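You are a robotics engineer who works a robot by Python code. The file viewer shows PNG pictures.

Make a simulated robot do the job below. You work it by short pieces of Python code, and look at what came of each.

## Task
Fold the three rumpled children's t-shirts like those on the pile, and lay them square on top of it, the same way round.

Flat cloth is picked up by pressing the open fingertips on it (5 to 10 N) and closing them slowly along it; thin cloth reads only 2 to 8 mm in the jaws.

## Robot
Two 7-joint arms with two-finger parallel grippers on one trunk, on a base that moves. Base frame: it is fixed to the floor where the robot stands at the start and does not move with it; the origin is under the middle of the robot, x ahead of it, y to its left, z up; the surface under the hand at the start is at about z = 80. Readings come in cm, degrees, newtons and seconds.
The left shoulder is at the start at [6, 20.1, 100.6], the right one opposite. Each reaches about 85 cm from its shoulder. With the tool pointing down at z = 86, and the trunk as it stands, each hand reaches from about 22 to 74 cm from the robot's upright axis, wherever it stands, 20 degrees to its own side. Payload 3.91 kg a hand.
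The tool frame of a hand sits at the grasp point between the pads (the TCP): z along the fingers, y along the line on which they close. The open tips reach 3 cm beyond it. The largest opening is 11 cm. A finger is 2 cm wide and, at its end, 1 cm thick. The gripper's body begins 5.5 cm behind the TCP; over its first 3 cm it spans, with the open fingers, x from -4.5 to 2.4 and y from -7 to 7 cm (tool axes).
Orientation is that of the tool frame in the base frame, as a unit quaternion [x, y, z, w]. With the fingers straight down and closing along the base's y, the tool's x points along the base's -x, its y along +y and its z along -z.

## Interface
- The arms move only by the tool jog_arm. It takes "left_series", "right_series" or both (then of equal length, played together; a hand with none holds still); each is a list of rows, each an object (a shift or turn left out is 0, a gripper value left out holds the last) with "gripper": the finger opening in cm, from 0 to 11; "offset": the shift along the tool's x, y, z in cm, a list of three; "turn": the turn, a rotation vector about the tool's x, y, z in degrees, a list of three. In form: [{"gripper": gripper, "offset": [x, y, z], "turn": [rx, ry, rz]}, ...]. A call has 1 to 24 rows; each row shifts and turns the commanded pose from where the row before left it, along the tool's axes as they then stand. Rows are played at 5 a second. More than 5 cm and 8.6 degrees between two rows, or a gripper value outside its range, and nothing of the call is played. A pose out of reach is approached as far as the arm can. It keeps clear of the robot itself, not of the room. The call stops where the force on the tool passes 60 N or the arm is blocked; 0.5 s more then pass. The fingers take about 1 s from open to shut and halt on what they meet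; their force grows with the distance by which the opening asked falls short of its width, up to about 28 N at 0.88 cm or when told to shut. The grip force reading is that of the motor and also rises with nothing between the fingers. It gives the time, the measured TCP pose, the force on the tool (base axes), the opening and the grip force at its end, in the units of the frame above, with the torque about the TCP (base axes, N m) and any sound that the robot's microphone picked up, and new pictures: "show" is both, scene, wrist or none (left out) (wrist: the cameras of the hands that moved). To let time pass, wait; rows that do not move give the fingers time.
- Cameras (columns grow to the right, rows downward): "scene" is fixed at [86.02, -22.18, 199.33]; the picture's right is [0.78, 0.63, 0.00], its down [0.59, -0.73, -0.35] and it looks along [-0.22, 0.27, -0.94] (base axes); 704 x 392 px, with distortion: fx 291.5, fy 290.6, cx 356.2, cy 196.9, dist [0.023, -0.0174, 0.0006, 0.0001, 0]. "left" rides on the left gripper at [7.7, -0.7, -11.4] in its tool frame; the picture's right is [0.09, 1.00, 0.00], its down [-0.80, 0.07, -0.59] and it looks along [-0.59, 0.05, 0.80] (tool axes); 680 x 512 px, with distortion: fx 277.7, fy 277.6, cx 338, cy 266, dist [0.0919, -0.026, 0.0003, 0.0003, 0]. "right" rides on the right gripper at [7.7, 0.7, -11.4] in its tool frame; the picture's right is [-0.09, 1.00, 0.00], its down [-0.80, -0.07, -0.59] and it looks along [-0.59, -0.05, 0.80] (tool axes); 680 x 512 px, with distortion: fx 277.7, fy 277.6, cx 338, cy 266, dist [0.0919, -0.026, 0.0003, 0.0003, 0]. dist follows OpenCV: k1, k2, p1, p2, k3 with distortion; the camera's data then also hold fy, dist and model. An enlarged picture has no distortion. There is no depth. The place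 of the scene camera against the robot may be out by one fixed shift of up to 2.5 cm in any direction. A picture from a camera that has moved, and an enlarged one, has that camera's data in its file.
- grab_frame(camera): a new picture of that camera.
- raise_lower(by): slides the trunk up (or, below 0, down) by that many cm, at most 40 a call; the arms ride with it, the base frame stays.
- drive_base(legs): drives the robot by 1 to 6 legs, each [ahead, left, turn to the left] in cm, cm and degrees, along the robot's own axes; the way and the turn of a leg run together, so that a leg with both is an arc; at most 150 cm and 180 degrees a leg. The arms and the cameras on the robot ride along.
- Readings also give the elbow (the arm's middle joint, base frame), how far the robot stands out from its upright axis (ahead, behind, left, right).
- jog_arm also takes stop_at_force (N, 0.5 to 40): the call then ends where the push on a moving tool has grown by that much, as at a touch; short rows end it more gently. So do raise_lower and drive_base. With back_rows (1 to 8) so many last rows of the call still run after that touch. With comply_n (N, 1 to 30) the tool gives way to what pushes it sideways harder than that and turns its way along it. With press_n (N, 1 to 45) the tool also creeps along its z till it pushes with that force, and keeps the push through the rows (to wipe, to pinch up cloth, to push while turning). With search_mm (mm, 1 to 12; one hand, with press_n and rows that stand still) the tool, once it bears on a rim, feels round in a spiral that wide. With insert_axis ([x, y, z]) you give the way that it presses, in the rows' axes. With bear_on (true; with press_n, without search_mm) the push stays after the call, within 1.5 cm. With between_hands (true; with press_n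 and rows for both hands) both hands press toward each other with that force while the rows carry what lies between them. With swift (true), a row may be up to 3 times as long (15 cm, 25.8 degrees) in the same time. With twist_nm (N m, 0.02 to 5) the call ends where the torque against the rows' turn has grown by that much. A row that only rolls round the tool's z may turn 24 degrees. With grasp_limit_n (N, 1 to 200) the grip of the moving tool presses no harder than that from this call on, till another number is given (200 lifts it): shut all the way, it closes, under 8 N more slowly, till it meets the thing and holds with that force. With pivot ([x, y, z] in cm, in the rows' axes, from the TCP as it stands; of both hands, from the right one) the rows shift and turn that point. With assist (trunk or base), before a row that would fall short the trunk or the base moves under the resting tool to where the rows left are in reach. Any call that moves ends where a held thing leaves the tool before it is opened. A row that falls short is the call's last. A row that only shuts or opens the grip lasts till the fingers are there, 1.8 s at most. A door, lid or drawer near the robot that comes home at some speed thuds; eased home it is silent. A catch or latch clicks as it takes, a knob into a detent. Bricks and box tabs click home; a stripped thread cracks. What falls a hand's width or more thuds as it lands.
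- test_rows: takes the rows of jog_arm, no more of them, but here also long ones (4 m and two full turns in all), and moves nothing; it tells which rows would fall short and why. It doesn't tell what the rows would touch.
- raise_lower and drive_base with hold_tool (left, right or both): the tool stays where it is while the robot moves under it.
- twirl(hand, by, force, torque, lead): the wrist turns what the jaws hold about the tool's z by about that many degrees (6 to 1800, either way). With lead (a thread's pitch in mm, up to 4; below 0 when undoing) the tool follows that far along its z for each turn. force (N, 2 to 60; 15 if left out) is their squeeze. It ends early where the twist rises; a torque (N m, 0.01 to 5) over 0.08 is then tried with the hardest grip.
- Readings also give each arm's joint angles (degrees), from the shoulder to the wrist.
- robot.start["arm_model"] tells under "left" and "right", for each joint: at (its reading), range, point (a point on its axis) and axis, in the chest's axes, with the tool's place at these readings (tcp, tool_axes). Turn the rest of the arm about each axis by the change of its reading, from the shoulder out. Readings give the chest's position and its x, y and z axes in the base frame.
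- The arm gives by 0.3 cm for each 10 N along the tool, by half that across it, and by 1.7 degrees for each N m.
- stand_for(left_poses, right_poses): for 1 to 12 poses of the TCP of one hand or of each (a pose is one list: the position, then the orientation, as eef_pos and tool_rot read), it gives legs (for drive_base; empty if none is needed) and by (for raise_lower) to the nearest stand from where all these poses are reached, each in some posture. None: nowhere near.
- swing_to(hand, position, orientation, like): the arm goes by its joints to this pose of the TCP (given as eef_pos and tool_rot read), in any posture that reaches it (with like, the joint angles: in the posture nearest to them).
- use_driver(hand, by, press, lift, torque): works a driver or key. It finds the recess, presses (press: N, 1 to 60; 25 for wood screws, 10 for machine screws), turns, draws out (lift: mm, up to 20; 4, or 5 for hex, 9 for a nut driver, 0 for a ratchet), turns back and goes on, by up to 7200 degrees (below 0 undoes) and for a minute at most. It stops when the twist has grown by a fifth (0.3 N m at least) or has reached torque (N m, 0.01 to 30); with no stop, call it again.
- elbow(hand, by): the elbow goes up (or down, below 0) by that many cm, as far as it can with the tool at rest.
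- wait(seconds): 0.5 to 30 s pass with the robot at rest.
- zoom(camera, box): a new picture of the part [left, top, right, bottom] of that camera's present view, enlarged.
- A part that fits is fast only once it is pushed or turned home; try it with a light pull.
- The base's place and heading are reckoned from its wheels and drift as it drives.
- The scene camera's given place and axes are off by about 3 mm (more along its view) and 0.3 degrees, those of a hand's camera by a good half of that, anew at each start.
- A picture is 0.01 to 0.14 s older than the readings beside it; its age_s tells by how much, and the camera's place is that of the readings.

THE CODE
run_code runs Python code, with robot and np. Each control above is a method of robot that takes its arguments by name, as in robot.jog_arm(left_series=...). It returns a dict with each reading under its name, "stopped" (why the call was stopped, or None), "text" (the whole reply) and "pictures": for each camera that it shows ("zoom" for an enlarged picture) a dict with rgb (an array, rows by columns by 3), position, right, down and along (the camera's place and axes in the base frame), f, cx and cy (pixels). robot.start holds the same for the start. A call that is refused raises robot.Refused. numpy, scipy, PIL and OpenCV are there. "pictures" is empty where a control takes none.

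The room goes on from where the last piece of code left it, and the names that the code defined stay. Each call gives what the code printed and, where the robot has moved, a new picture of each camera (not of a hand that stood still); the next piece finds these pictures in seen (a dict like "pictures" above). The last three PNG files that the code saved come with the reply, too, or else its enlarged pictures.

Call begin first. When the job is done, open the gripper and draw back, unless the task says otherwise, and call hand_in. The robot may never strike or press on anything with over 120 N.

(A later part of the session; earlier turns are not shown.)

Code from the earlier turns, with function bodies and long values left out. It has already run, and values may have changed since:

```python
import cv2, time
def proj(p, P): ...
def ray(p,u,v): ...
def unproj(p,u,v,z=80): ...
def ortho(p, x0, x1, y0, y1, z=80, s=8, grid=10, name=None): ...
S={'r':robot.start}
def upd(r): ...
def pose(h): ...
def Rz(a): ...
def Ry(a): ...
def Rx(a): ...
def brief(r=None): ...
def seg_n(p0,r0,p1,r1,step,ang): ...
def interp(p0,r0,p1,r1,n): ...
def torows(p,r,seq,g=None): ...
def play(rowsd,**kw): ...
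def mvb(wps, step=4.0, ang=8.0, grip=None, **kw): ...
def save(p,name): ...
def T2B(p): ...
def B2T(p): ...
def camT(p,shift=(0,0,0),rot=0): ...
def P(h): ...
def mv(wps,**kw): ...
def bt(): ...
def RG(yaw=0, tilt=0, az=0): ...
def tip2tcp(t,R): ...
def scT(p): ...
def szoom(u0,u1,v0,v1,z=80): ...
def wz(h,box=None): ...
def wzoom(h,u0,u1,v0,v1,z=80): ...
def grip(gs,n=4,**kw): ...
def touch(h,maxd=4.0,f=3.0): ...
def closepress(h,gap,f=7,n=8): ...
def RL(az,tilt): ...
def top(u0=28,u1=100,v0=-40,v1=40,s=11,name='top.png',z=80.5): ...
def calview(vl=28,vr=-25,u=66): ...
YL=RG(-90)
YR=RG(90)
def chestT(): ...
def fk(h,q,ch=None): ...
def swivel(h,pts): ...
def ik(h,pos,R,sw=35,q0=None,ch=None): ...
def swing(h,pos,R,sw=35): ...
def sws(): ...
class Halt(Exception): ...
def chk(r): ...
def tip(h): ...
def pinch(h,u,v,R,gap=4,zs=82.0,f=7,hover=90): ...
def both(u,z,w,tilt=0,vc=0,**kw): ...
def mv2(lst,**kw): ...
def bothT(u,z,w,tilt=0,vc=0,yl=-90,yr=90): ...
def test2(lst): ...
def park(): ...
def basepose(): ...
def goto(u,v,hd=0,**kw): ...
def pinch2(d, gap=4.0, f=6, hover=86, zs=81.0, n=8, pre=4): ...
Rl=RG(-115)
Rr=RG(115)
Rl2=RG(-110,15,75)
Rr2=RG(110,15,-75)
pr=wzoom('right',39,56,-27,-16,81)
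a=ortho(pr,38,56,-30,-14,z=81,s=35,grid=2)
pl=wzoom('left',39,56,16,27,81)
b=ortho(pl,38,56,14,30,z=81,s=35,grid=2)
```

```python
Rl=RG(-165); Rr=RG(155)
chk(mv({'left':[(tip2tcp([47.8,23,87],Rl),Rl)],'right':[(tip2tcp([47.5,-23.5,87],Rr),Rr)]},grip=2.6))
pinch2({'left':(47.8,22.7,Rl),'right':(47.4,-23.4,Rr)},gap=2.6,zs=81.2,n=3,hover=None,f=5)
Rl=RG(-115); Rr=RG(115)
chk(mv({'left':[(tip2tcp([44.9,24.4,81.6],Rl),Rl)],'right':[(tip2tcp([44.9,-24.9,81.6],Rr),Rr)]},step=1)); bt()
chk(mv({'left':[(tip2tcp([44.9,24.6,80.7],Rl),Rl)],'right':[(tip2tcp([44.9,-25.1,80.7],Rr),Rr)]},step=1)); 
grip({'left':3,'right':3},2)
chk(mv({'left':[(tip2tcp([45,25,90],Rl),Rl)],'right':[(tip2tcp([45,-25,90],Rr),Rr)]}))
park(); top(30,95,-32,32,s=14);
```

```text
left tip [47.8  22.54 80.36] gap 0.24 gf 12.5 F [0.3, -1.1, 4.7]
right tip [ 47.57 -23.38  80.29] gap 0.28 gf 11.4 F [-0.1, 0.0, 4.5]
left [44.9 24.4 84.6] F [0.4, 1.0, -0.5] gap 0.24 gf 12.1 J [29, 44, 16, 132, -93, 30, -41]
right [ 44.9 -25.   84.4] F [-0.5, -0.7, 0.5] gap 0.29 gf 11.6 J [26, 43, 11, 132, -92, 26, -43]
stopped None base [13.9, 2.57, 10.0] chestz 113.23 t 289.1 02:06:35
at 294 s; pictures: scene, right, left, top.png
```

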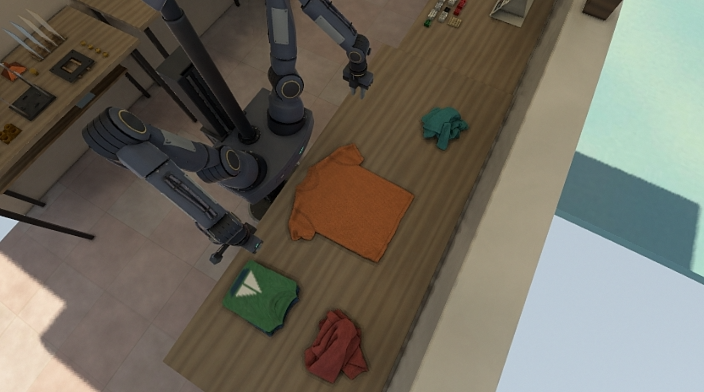

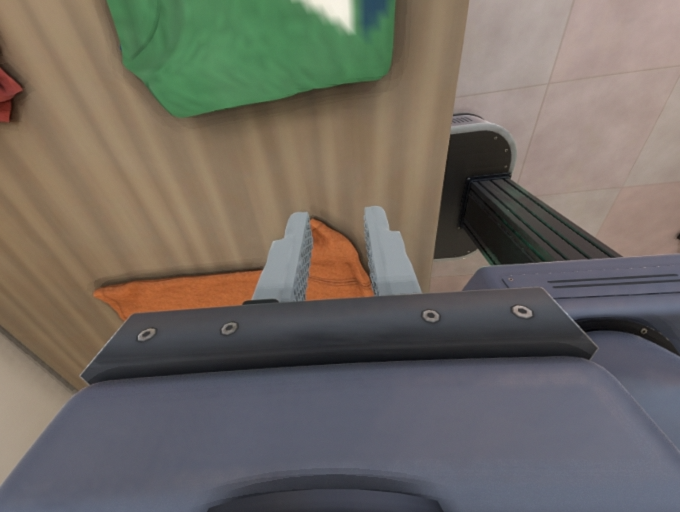

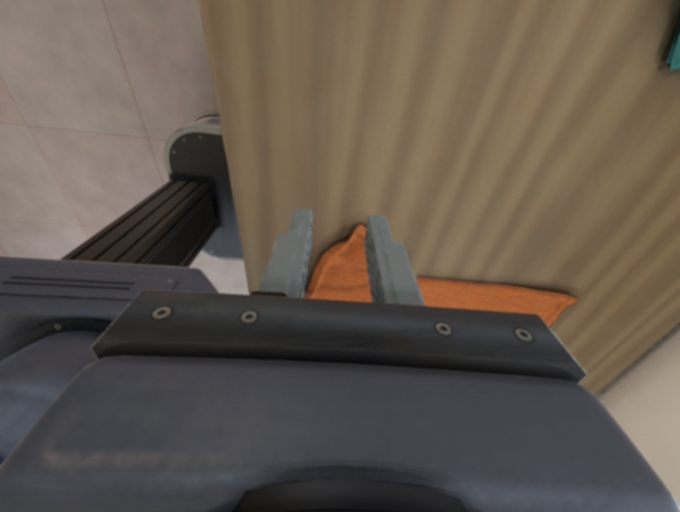

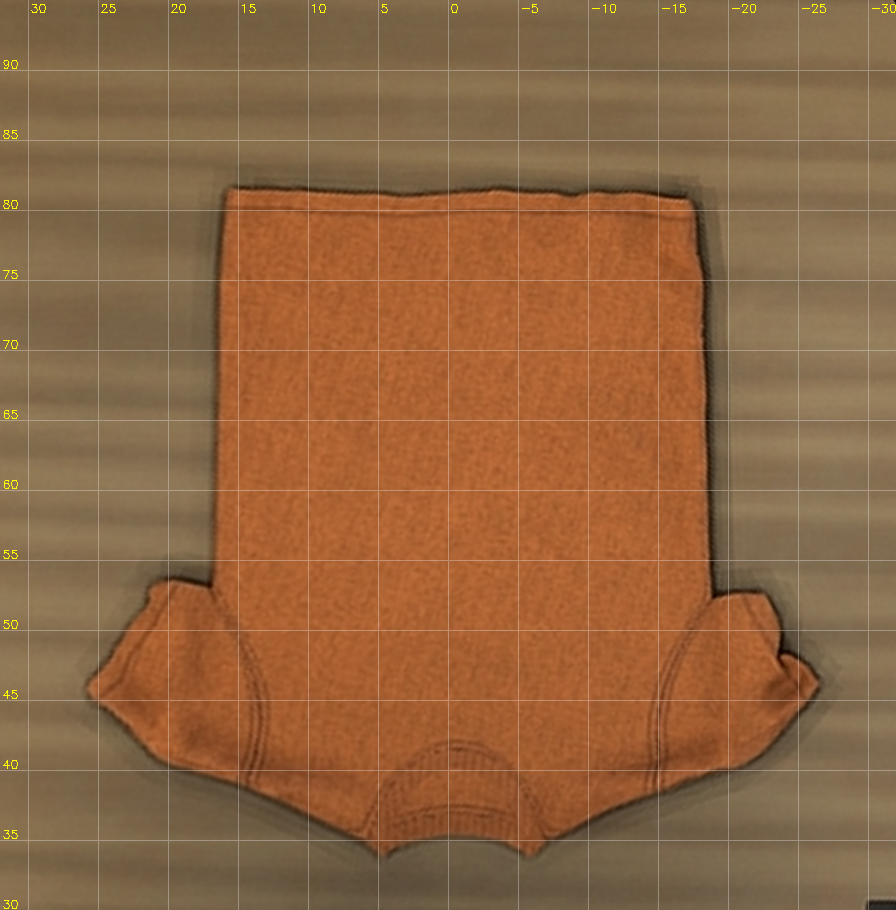

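```python
def edgepinch(d,gap=3.4,f=5.5,hover=85,zs=80.9,n=4,pre=4):
    # d: hand -> (u,v,R,out): (u,v) is where the inner finger's face stays; out = unit vector toward the free edge
    c={h:np.array([u,v])+np.array(o)*gap/2 for h,(u,v,R,o) in d.items()}
    def zoff(R): return 0.7*abs(R.apply([1,0,0])[2])
    if hover: chk(mv({h:[(tip2tcp([*c[h],hover],d[h][2]),d[h][2])] for h in d},grip=gap))
    chk(mv({h:[(tip2tcp([*c[h],zs+zoff(d[h][2])],d[h][2]),d[h][2])] for h in d},step=1.5,grip=gap))
    rows={}
    for h,(u,v,R,o) in d.items():
        st=R.inv().apply([-o[0],-o[1],0])*(gap-0.3)/2/n
        rr=[{'gripper':float(gap)}]*pre
        for g in np.linspace(gap,0,n+1)[1:]:
            rr=rr+[{'gripper':float(g)},{'gripper':float(g),'offset':[float(x) for x in st]}]
        rows[h]=rr+[{'gripper':0.}]*2
    r=play(rows,press_n=f)
    for h in d: print(h,'tip',np.round(tip(h),2),'gap',r[h+'_finger_gap'],'gf',r[h+'_grip_force'],'F',r[h+'_ft_force'])
    return r
Rn=RG(0,0); Rf=RG(0,28,0)
for h,pos,R,sw in (('left',tip2tcp([46,23,90],Rn),Rn,35),('left',tip2tcp([46,-4,82],Rn),Rn,35),('right',tip2tcp([79.5,15,90],Rf),Rf,45),('right',tip2tcp([79.5,15,80.5],Rf),Rf,45),('right',tip2tcp([79.5,4,82],Rf),Rf,45)):
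    q,e=ik(h,pos,R,sw); print(h,np.round(q),round(e,2),np.round(fk(h,q)[2][3]))
swing('left',tip2tcp([47,24,90],Rn),Rn,35); swing('right',tip2tcp([79,14,90],Rf),Rf,45); bt()
lst=[{'left':(tip2tcp([46,23,81],Rn),Rn),'right':(tip2tcp([79.5,14,81],Rf),Rf)},{'left':(tip2tcp([46,9,91],Rn),Rn),'right':(tip2tcp([79.5,9,85],Rf),Rf)},{'left':(tip2tcp([46,-5,82],Rn),Rn),'right':(tip2tcp([79.5,4,82],Rf),Rf)}]
print(test2(lst))
pr=wzoom('right',74,84,10,20,80.4); a=ortho(pr,72,86,8,22,z=80.4,s=35,grid=2)
pl=wzoom('left',41,54,18,28,80.4); b=ortho(pl,41,55,16,30,z=80.4,s=35,grid=2); save(np.hstack([b,a]),'z1.png')
```

```text
left [ 33.  30.  31. 133. -65.  39.  53.] 0.0 [ 34.  39. 138.]
left [-21.  65.  19. 112. -68.  37.  98.] 0.0 [ 48.  15. 130.]
right [-23.  84.  28.  46. -75.  57.  65.] 0.0 [ 51.  -9. 121.]
right [-22.  95.  25.  40. -79.  50.  68.] 0.0 [ 51.  -7. 115.]
right [ -8.  81.  25.  64. -88.  45.  75.] 0.0 [ 53. -17. 120.]
left [47.  24.  92.9] F [0.0, 0.7, 0.2] gap 3.06 gf 0.0 J [31, 29, 28, 131, -61, 38, 48]
right [77.5 14.  92.7] F [0.6, 0.0, 0.1] gap 2.99 gf 0.1 J [-22, 82, 28, 51, -77, 56, 68]
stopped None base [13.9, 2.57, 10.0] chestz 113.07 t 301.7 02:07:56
every row is in reach
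at 302 s; pictures: scene, right, left, z1.png
```

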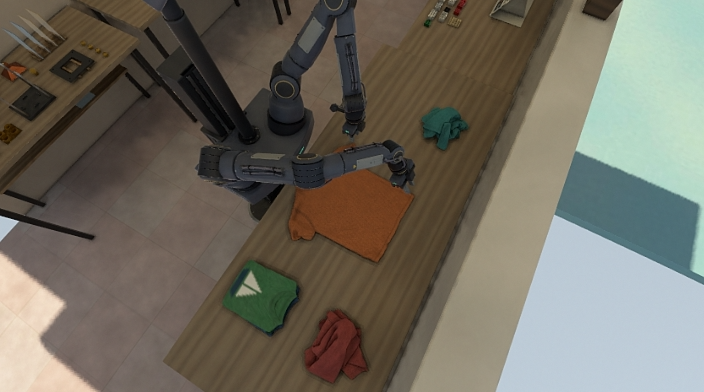

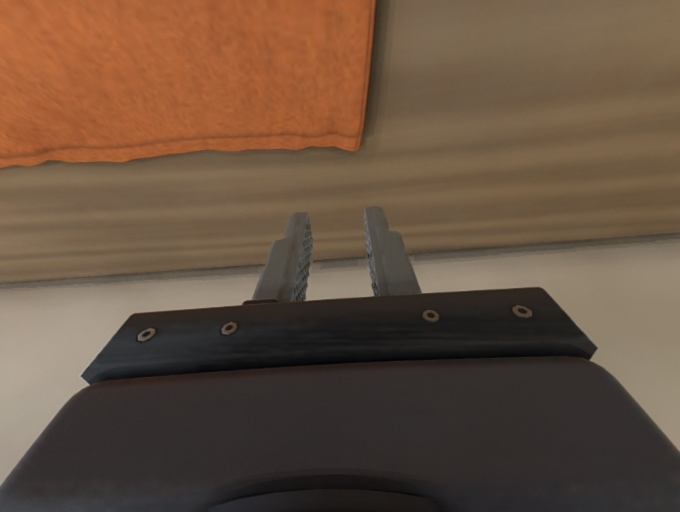

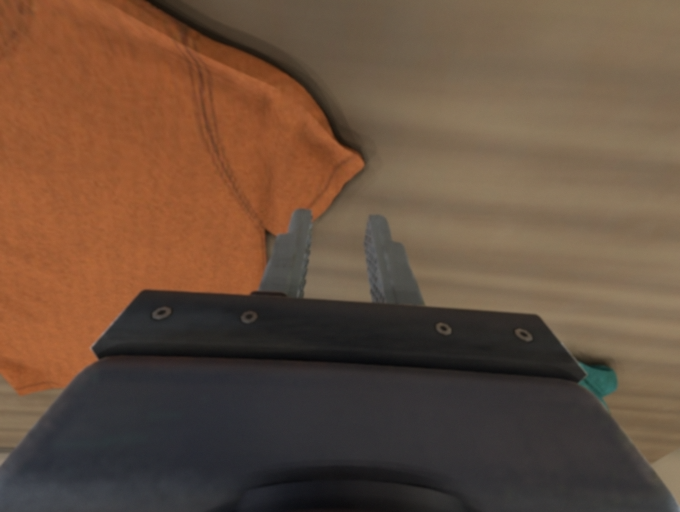

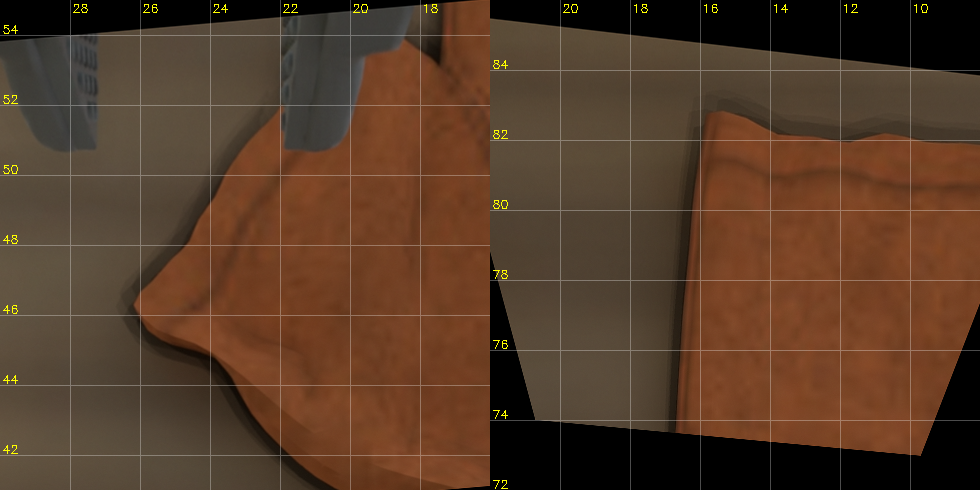

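```python
t0=time.time()
edgepinch({'left':(46.3,23.0,Rn,(0,1)),'right':(79.4,13.7,Rf,(0,1))},gap=3.8)
print(time.time()-t0)
def arc(h,v1,th0,th1,n,start,R,k=0.8,z1=81.6,u1=None):
    u0,v0,z0=start; vc=(v0+v1)/2; r=(v0-v1)/2; out=[]
    if u1 is None: u1=u0
    for th in np.linspace(th0,th1,n+1)[1:]:
        s=th/180; t=np.radians(th)
        # rounded-triangle path: a little inside the circle so the cloth stays slack
        f=(1-np.cos(t))/2*0.6+s*0.4
        z=z0+(z1-z0)*s+abs(r)*k*(np.sin(t)*0.7+0.3*(1-abs(1-2*s)))
        out.append((tip2tcp([u0+(u1-u0)*s,v0+(v1-v0)*f,z],R),R))
    return out
st={h:tip(h) for h in ('left','right')}
chk(mv({'left':arc('left',-4.6,0,90,8,st['left'],Rn),'right':arc('right',4.7,0,90,8,st['right'],Rf,k=0.9,z1=81.7)})); bt()
top(30,95,-32,32,s=14);
```

```text
left tip [46.47 23.04 80.29] gap 0.32 gf 12.6 F [-0.2, 0.5, 4.4]
right tip [79.94 14.06 80.62] gap 0.22 gf 28.2 F [0.1, 2.4, 7.4]
42.3653404712677
left [46.7  9.4 94.8] F [0.4, 0.2, -0.1] gap 0.34 gf 12.4 J [6, 39, 33, 128, -61, 46, 77]
right [78.8  9.2 87.7] F [-0.4, -0.3, 0.5] gap 0.22 gf 28.2 J [-17, 82, 22, 56, -78, 48, 70]
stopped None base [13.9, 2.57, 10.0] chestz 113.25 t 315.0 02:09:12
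at 315 s; pictures: scene, right, left, top.png
```

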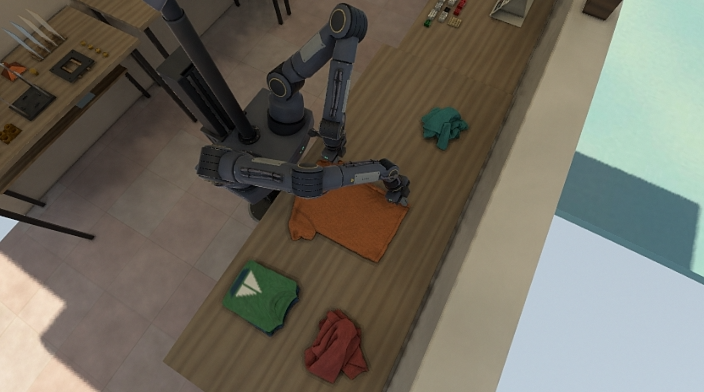

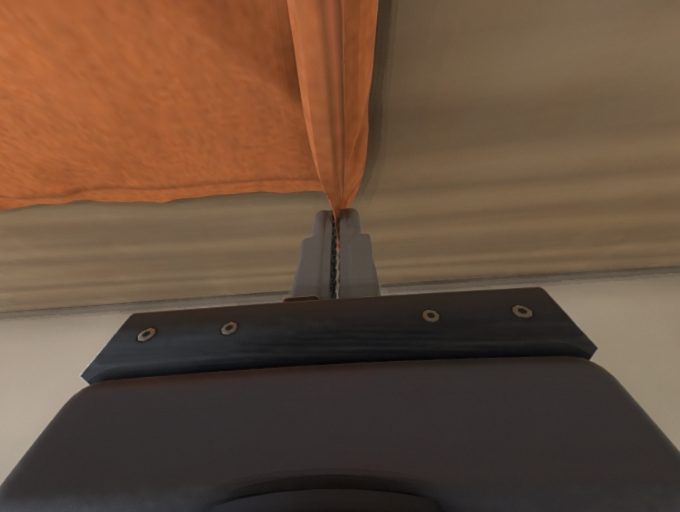

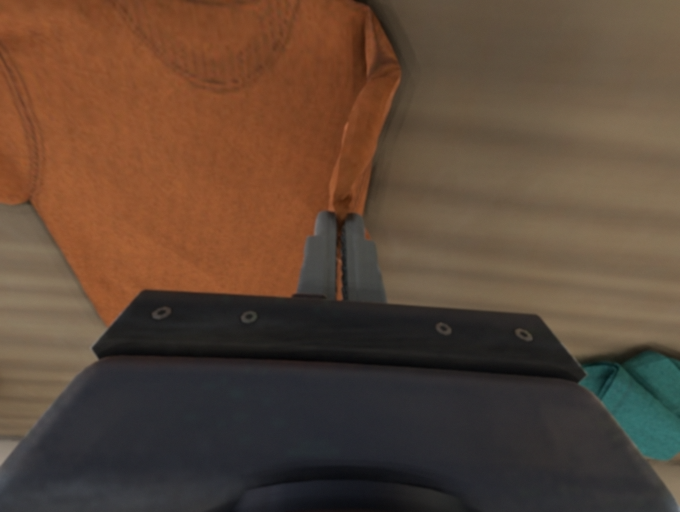

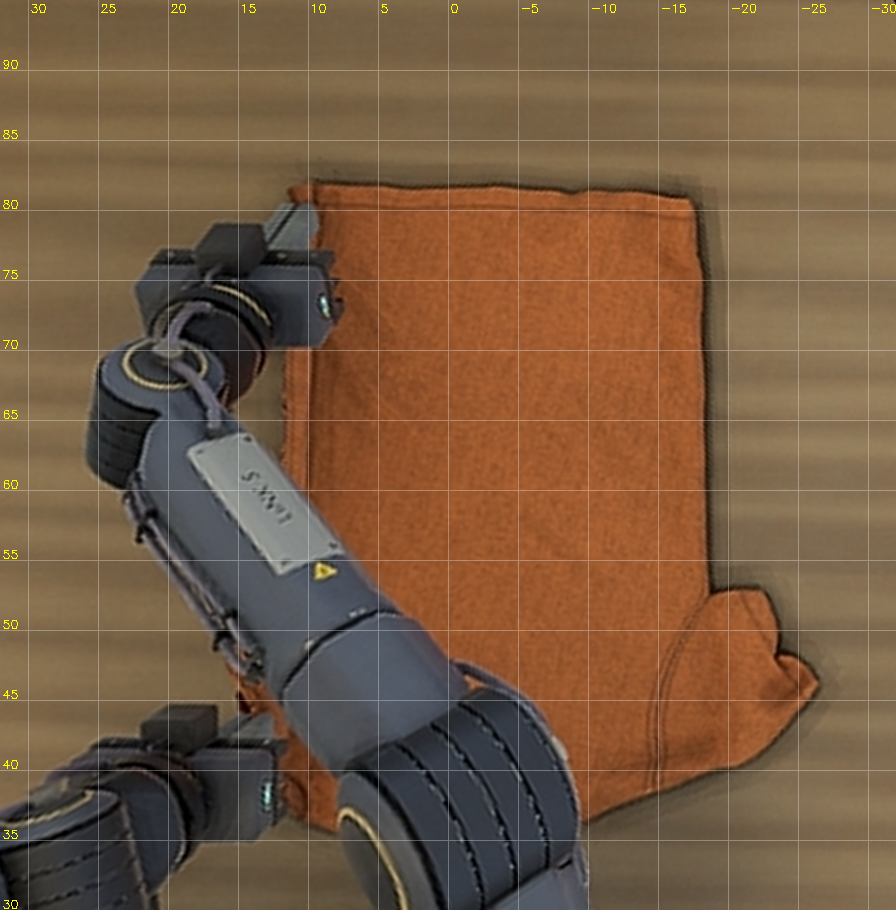

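```python
chk(mv({'left':arc('left',-4.6,90,180,8,st['left'],Rn),'right':arc('right',4.7,90,180,8,st['right'],Rf,k=0.9,z1=81.7,u1=79.6)})); bt()
def release(d,gap=3.0,up=7,side=1.0):
    # d: hand -> direction in which the held edge should fall
    rows={}
    for h,o in d.items():
        R=P(h)[1]; s=R.inv().apply([o[0],o[1],0])
        rows[h]=[{'gripper':float(gap),'offset':[float(x) for x in s*side/2]}]*2+[{'gripper':float(gap)}]*3
    play(rows)
    mv({h:[(P(h)[0]+np.array([o[0]*1.5,o[1]*1.5,1.2]),None),(P(h)[0]+np.array([o[0]*2.5,o[1]*2.5,up]),None)] for h,o in d.items()},step=1.5)
release({'left':(0,-1),'right':(0,-1)})
chk(mv({'left':[([48,10,98],Rn),([44,30,102],Rn)],'right':[([68,-10,98],Rf),([48,-32,102],Rn)]})); bt(); print(sws())
top(30,95,-32,32,s=14);
```

```text
left [46.4 -4.6 84.7] F [0.2, 0.0, -0.4] gap 0.3 gf 12.7 J [-17, 68, 25, 110, -73, 42, 100]
right [78.1  4.8 84.5] F [-0.2, 0.3, -0.2] gap 0.22 gf 27.7 J [-12, 81, 20, 63, -83, 42, 75]
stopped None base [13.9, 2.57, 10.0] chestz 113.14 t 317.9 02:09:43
  off target right 0.64 0.3
left [ 43.9  29.9 101.8] F [-0.1, 0.1, -0.7] gap 3.01 gf 0.0 J [52, 5, 39, 130, -32, 46, 10]
right [ 47.4 -31.9 102.3] F [-0.4, -0.2, -0.7] gap 3.03 gf 0.1 J [44, 9, 30, 122, -32, 50, 8]
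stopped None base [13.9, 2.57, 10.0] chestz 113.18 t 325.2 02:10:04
{'left': 24, 'right': 25}
at 325 s; pictures: scene, right, left, top.png
```

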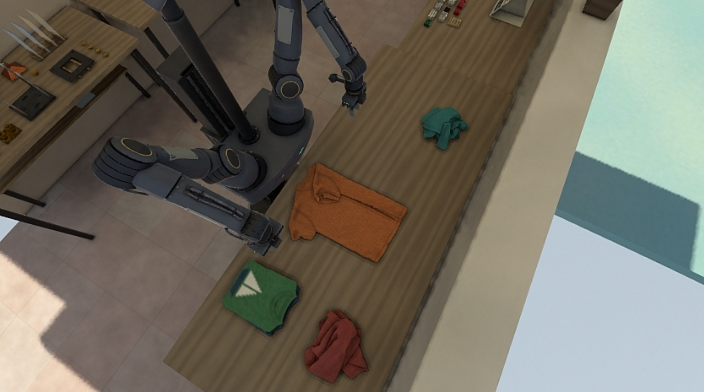

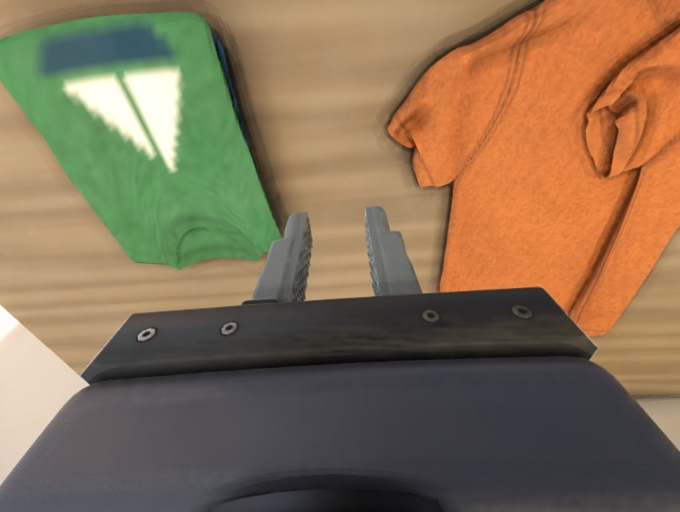

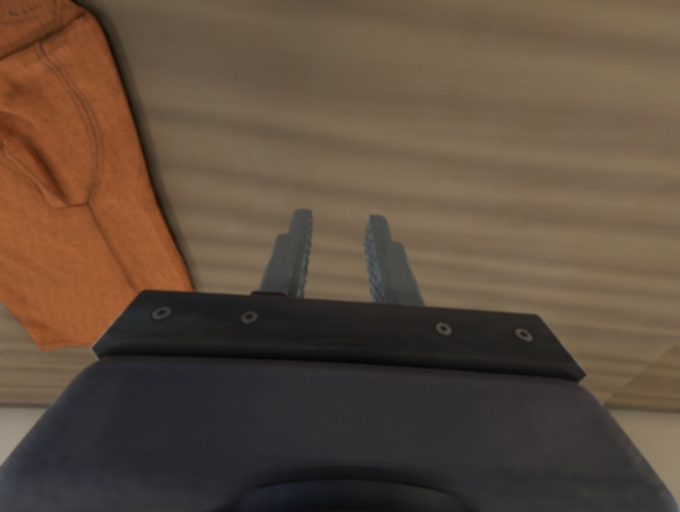

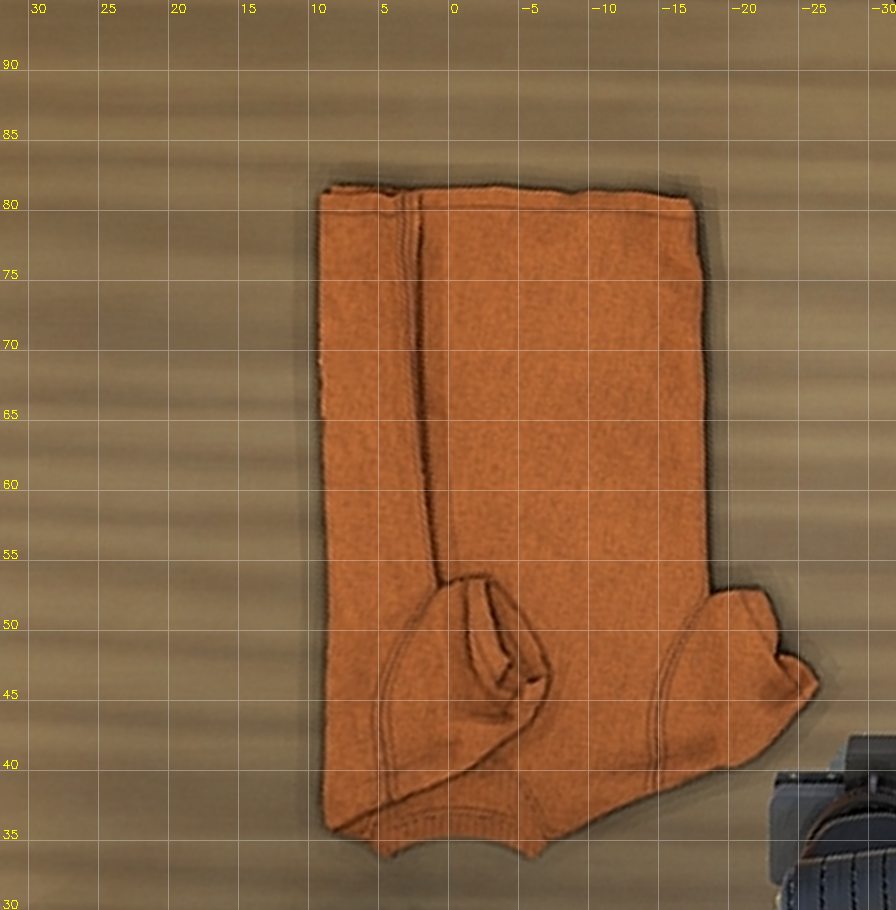

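```python
Rb=RG(-90)
chk(mv({'left':[([48,10,95],RG(-45)),(tip2tcp([49.5,1.5,86],Rb),Rb)]},grip=0))
save(wz('left',[190,60,490,300])['rgb'][::-1,::-1],'z1.png')
chk(mv({'left':[(tip2tcp([49.5,0.5,81.3],Rb),Rb)]},step=1.5)); bt()
chk(mv({'left':[(tip2tcp([49.8,-7,81.1],Rb),Rb),(tip2tcp([49.8,-8,84],Rb),Rb)]},step=1.0)); 
chk(mv({'left':[(tip2tcp([49.5,1.5,88],Rb),Rb)]})); 
save(wz('left',[190,60,490,300])['rgb'][::-1,::-1],'z2.png')
save(szoom(35,58,-14,10),'z3.png')
```

```text
left [49.7  0.6 84.3] F [-0.5, 0.8, 0.4] gap 0.02 gf 21.1 J [2, 70, 35, 112, -83, 53, 5]
right [ 47.5 -31.9 102.3] F [-0.9, -0.7, 0.3] gap 3.03 gf 0.0 J [44, 9, 30, 122, -32, 50, 7]
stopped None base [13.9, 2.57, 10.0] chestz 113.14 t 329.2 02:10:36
at 333 s; pictures: scene, left, z1.png, z2.png, z3.png
```

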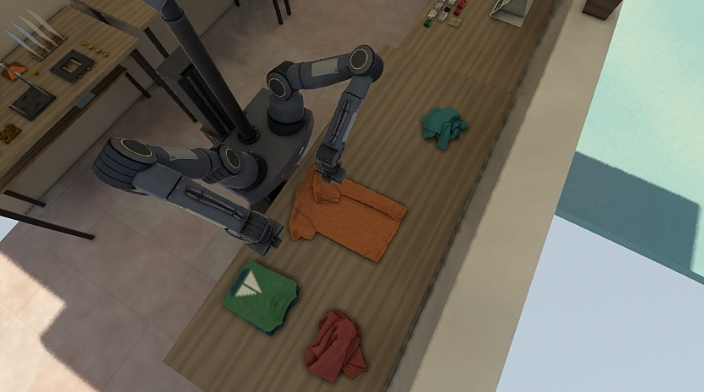

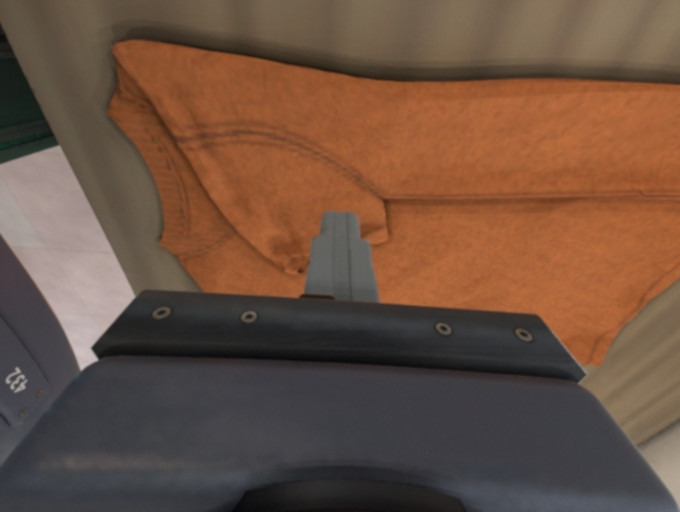

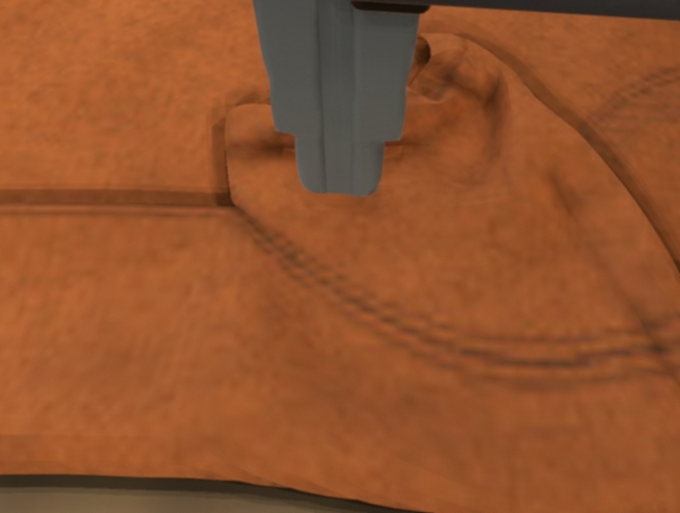

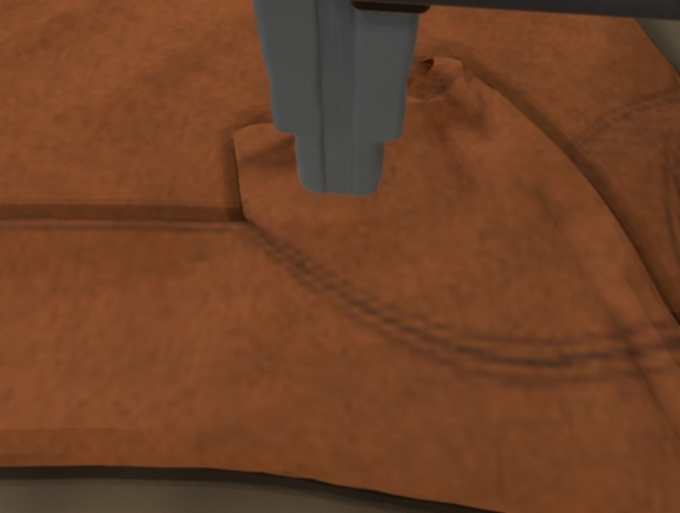

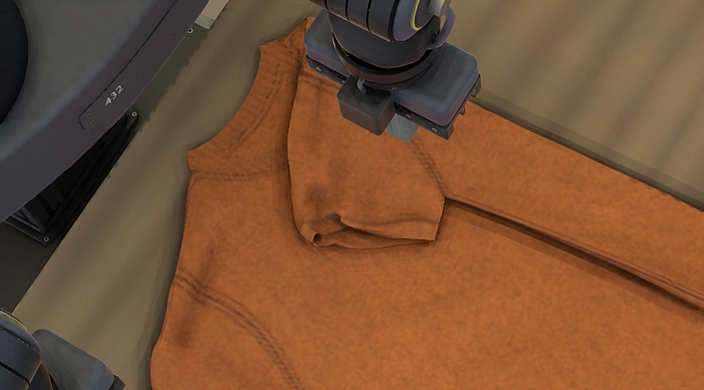

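```python
chk(mv({'left':[([58,10,97],RG(-30,10))]},grip=3.8))
swing('right',tip2tcp([47,-25,90],Rn),Rn,35); swing('left',tip2tcp([79,-15,90],Rf),Rf,45); bt()
pr=wzoom('right',41,54,-29,-19,80.6); a=ortho(pr,41,55,-31,-17,z=80.6,s=35,grid=2)
pl=wzoom('left',74,84,-21,-11,80.6); b=ortho(pl,72,86,-23,-9,z=80.6,s=35,grid=2); save(np.hstack([b,a]),'z1.png')
```

```text
left [ 77.7 -14.9  92.5] F [0.2, -0.5, 0.9] gap 3.82 gf 0.0 J [-23, 84, 28, 47, -75, 56, 67]
right [ 47.1 -25.1  93. ] F [-0.1, -1.1, 0.2] gap 3.03 gf 0.1 J [34, 28, 29, 130, -61, 38, 45]
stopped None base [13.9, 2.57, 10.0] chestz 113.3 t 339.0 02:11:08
at 339 s; pictures: scene, right, left, z1.png
```

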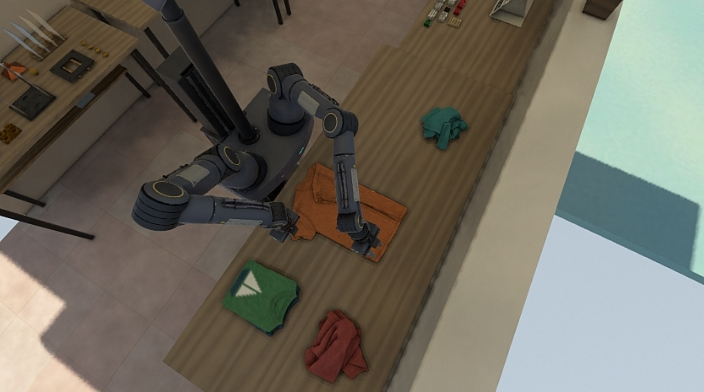

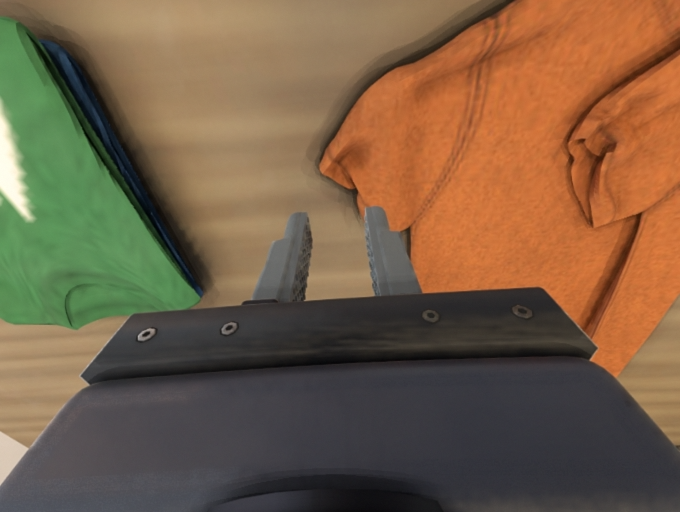

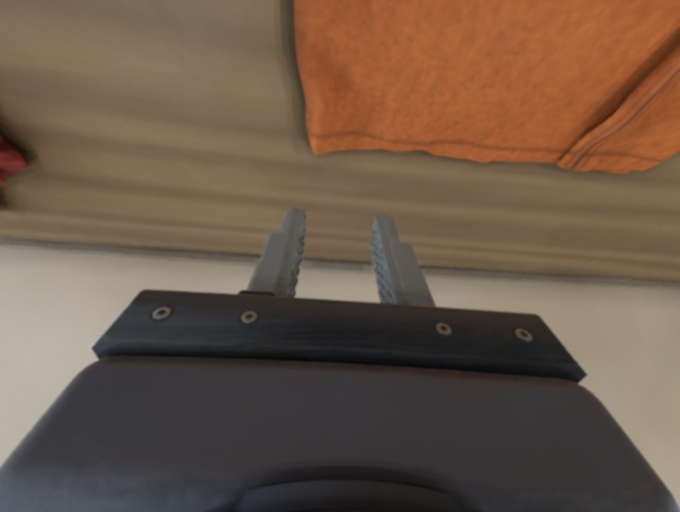

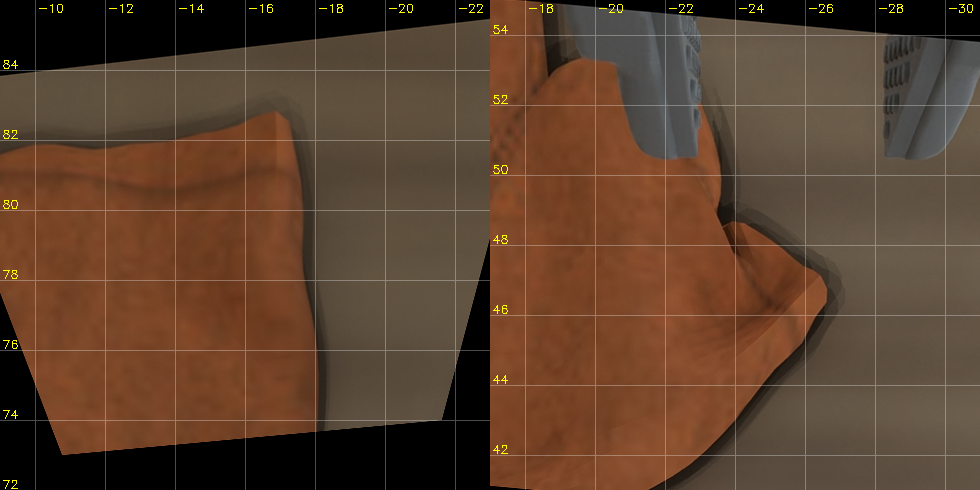

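```python
r=edgepinch({'right':(46.2,-23.4,Rn,(0,-1)),'left':(79.2,-15.0,Rf,(0,-1))},gap=3.8)
st={h:tip(h) for h in ('left','right')}
chk(mv({'right':arc('right',2.7,0,90,8,st['right'],Rn,z1=82.2),'left':arc('left',-5.7,0,90,8,st['left'],Rf,k=0.9,z1=81.7)})); bt()
if min(S['r']['left_finger_gap'],S['r']['right_finger_gap'])>0.1:
    chk(mv({'right':arc('right',2.7,90,180,8,st['right'],Rn,z1=82.2),'left':arc('left',-5.7,90,180,8,st['left'],Rf,k=0.9,z1=81.7,u1=79.5)})); bt()
    release({'left':(0,1),'right':(0,1)})
    chk(mv({'right':[([48,-10,98],Rn),([44,-30,102],Rn)],'left':[([68,10,98],Rf),([48,32,102],Rn)]}))
top(30,95,-32,32,s=14);
```

```text
right tip [ 46.13 -23.57  80.38] gap 0.27 gf 27.5 F [1.2, -0.7, 4.5]
left tip [ 79.48 -15.21  80.61] gap 0.33 gf 18.1 F [-0.4, -1.5, 6.0]
left [ 78.  -10.3  87.8] F [-0.5, 0.6, -0.6] gap 0.33 gf 18.6 J [-19, 83, 22, 55, -77, 48, 71]
right [ 46.  -10.3  94.7] F [0.2, 0.3, 0.0] gap 0.26 gf 28.0 J [9, 39, 35, 129, -62, 46, 77]
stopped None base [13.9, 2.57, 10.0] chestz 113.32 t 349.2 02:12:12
left [78.1 -5.6 84.4] F [-0.5, -0.6, 0.2] gap 0.33 gf 18.5 J [-14, 82, 19, 62, -81, 42, 75]
right [46.4  2.8 85. ] F [1.5, -1.3, 0.1] gap 0.27 gf 28.4 J [-13, 66, 26, 114, -76, 43, 101]
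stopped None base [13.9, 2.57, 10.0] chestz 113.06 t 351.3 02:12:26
at 359 s; pictures: scene, right, left, top.png
```

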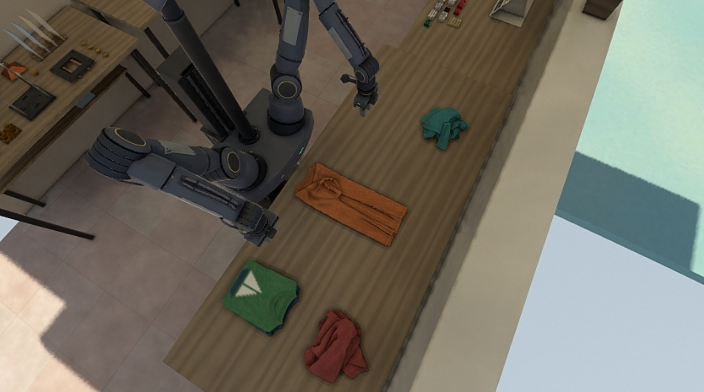

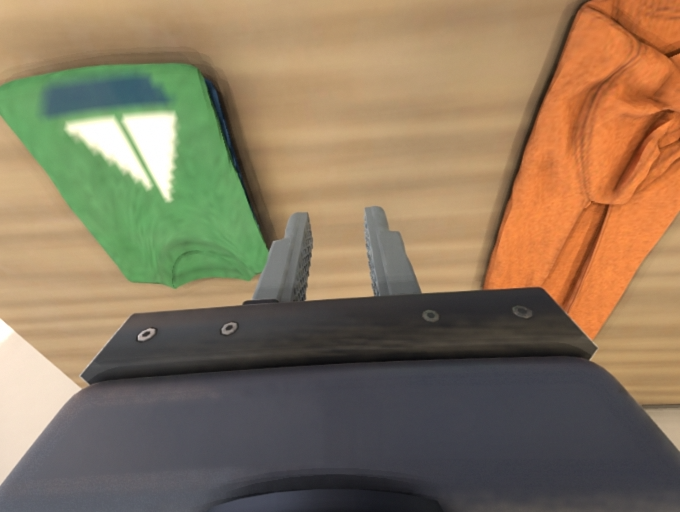

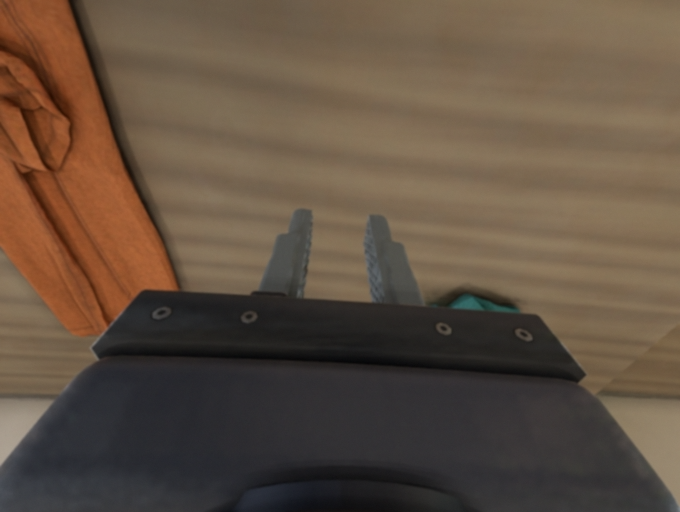

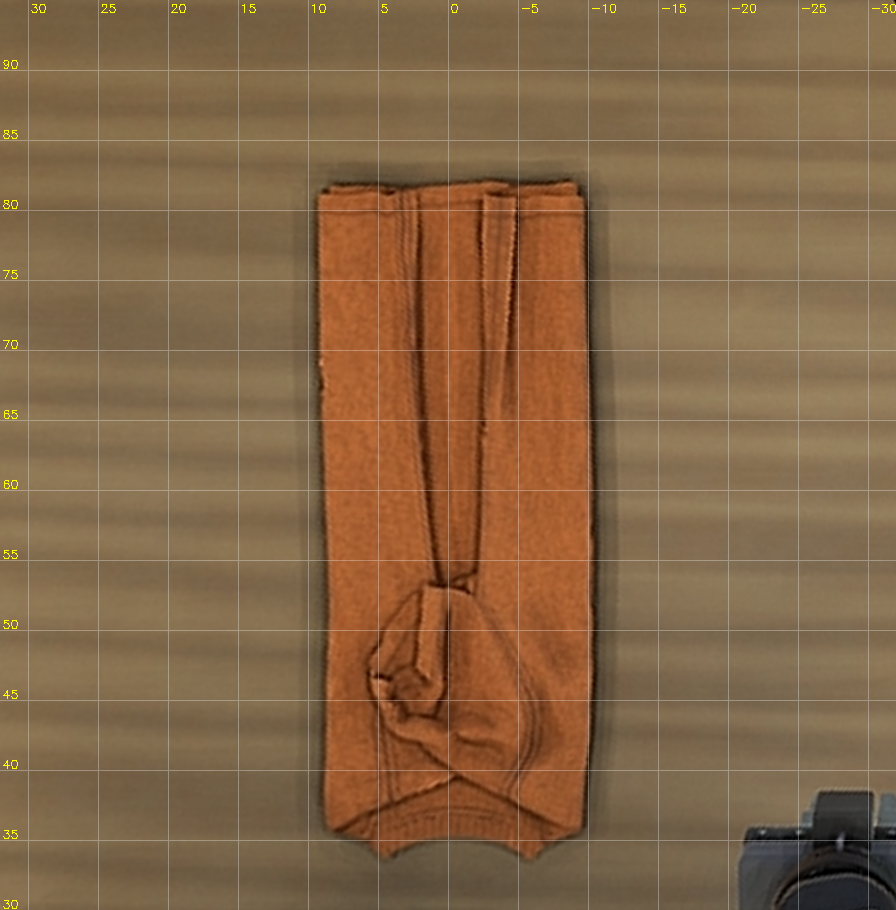

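```python
Rb=RG(90)
chk(mv({'right':[([48,-14,95],RG(45)),(tip2tcp([48.5,-2.5,86],Rb),Rb)]},grip=0))
chk(mv({'right':[(tip2tcp([48.5,-2,81.8],Rb),Rb)]},step=1.5)); bt()
chk(mv({'right':[(tip2tcp([48.5,5,81.6],Rb),Rb),(tip2tcp([48.5,6.5,85],Rb),Rb)]},step=1.0)); 
Rb2=RG(0,25,0)
chk(mv({'right':[(tip2tcp([60,-3,92],RG(45,10)),RG(45,10)),(tip2tcp([77,-7.5,88],Rb2),Rb2)]})); 
save(wz('right',[190,20,490,260])['rgb'][::-1,::-1],'z1.png')
save(szoom(35,58,-12,12),'z2.png')
```

```text
left [ 48.1  31.9 101.9] F [-0.5, -0.2, -0.7] gap 3.0 gf 0.1 J [41, 11, 28, 122, -34, 48, 9]
right [48.7 -1.9 85.1] F [0.5, -0.1, 0.1] gap 0.0 gf 21.6 J [5, 68, 36, 116, -85, 53, 6]
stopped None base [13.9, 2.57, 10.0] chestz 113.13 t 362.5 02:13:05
at 369 s; pictures: scene, right, z1.png, z2.png
```

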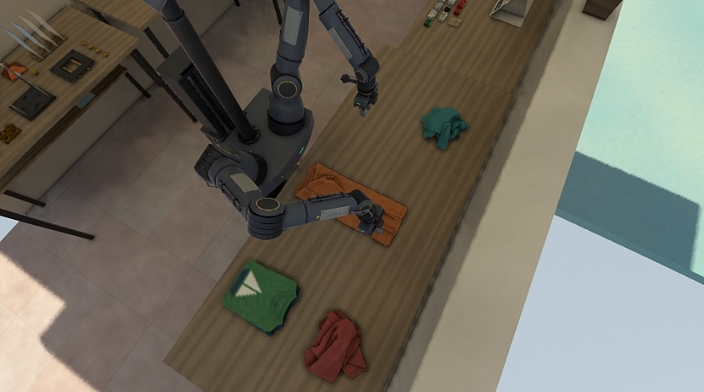

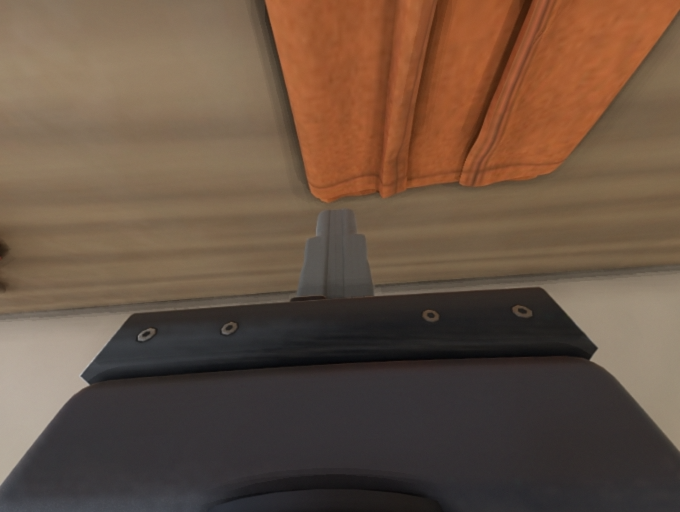

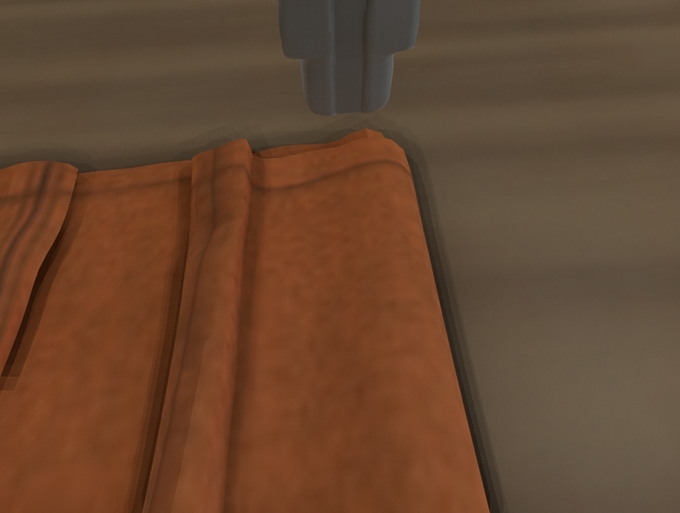

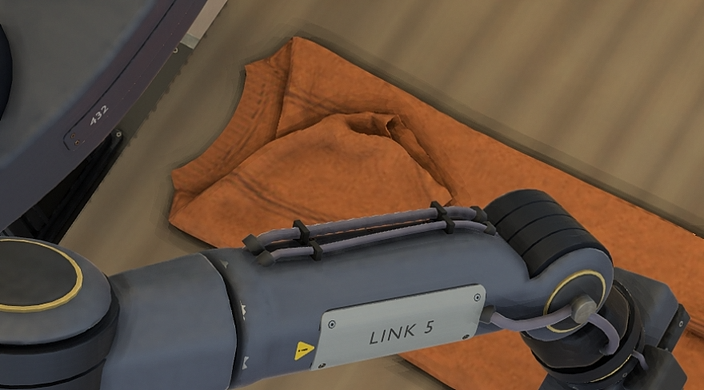

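```python
chk(mv({'right':[(tip2tcp([78.5,-7,81.5],Rb2),Rb2)]},step=1.5)); bt()
chk(mv({'right':[(tip2tcp([78.5,-1.2,81.3],Rb2),Rb2),(tip2tcp([78.5,-1,85],Rb2),Rb2)]},step=1.0)); 
chk(mv({'right':[(tip2tcp([77,-7.5,88],Rb2),Rb2)]})); 
save(wz('right',[190,20,490,260])['rgb'][::-1,::-1],'z1.png')
chk(mv({'right':[([62,-15,98],RG(20,15)),([46,-30,102],RG(45))]},grip=4))
top(30,95,-32,32,s=14);
```

```text
left [ 48.1  31.9 101.9] F [-0.7, -0.5, 0.1] gap 3.0 gf 0.0 J [41, 11, 28, 122, -34, 48, 9]
right [77.6 -7.1 84.2] F [0.0, 0.1, -0.6] gap 0.0 gf 21.6 J [6, 74, 27, 76, -91, 42, 70]
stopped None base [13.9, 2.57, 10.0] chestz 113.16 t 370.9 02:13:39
  off target right 0.72 0.6
at 378 s; pictures: scene, right, z1.png, top.png
```

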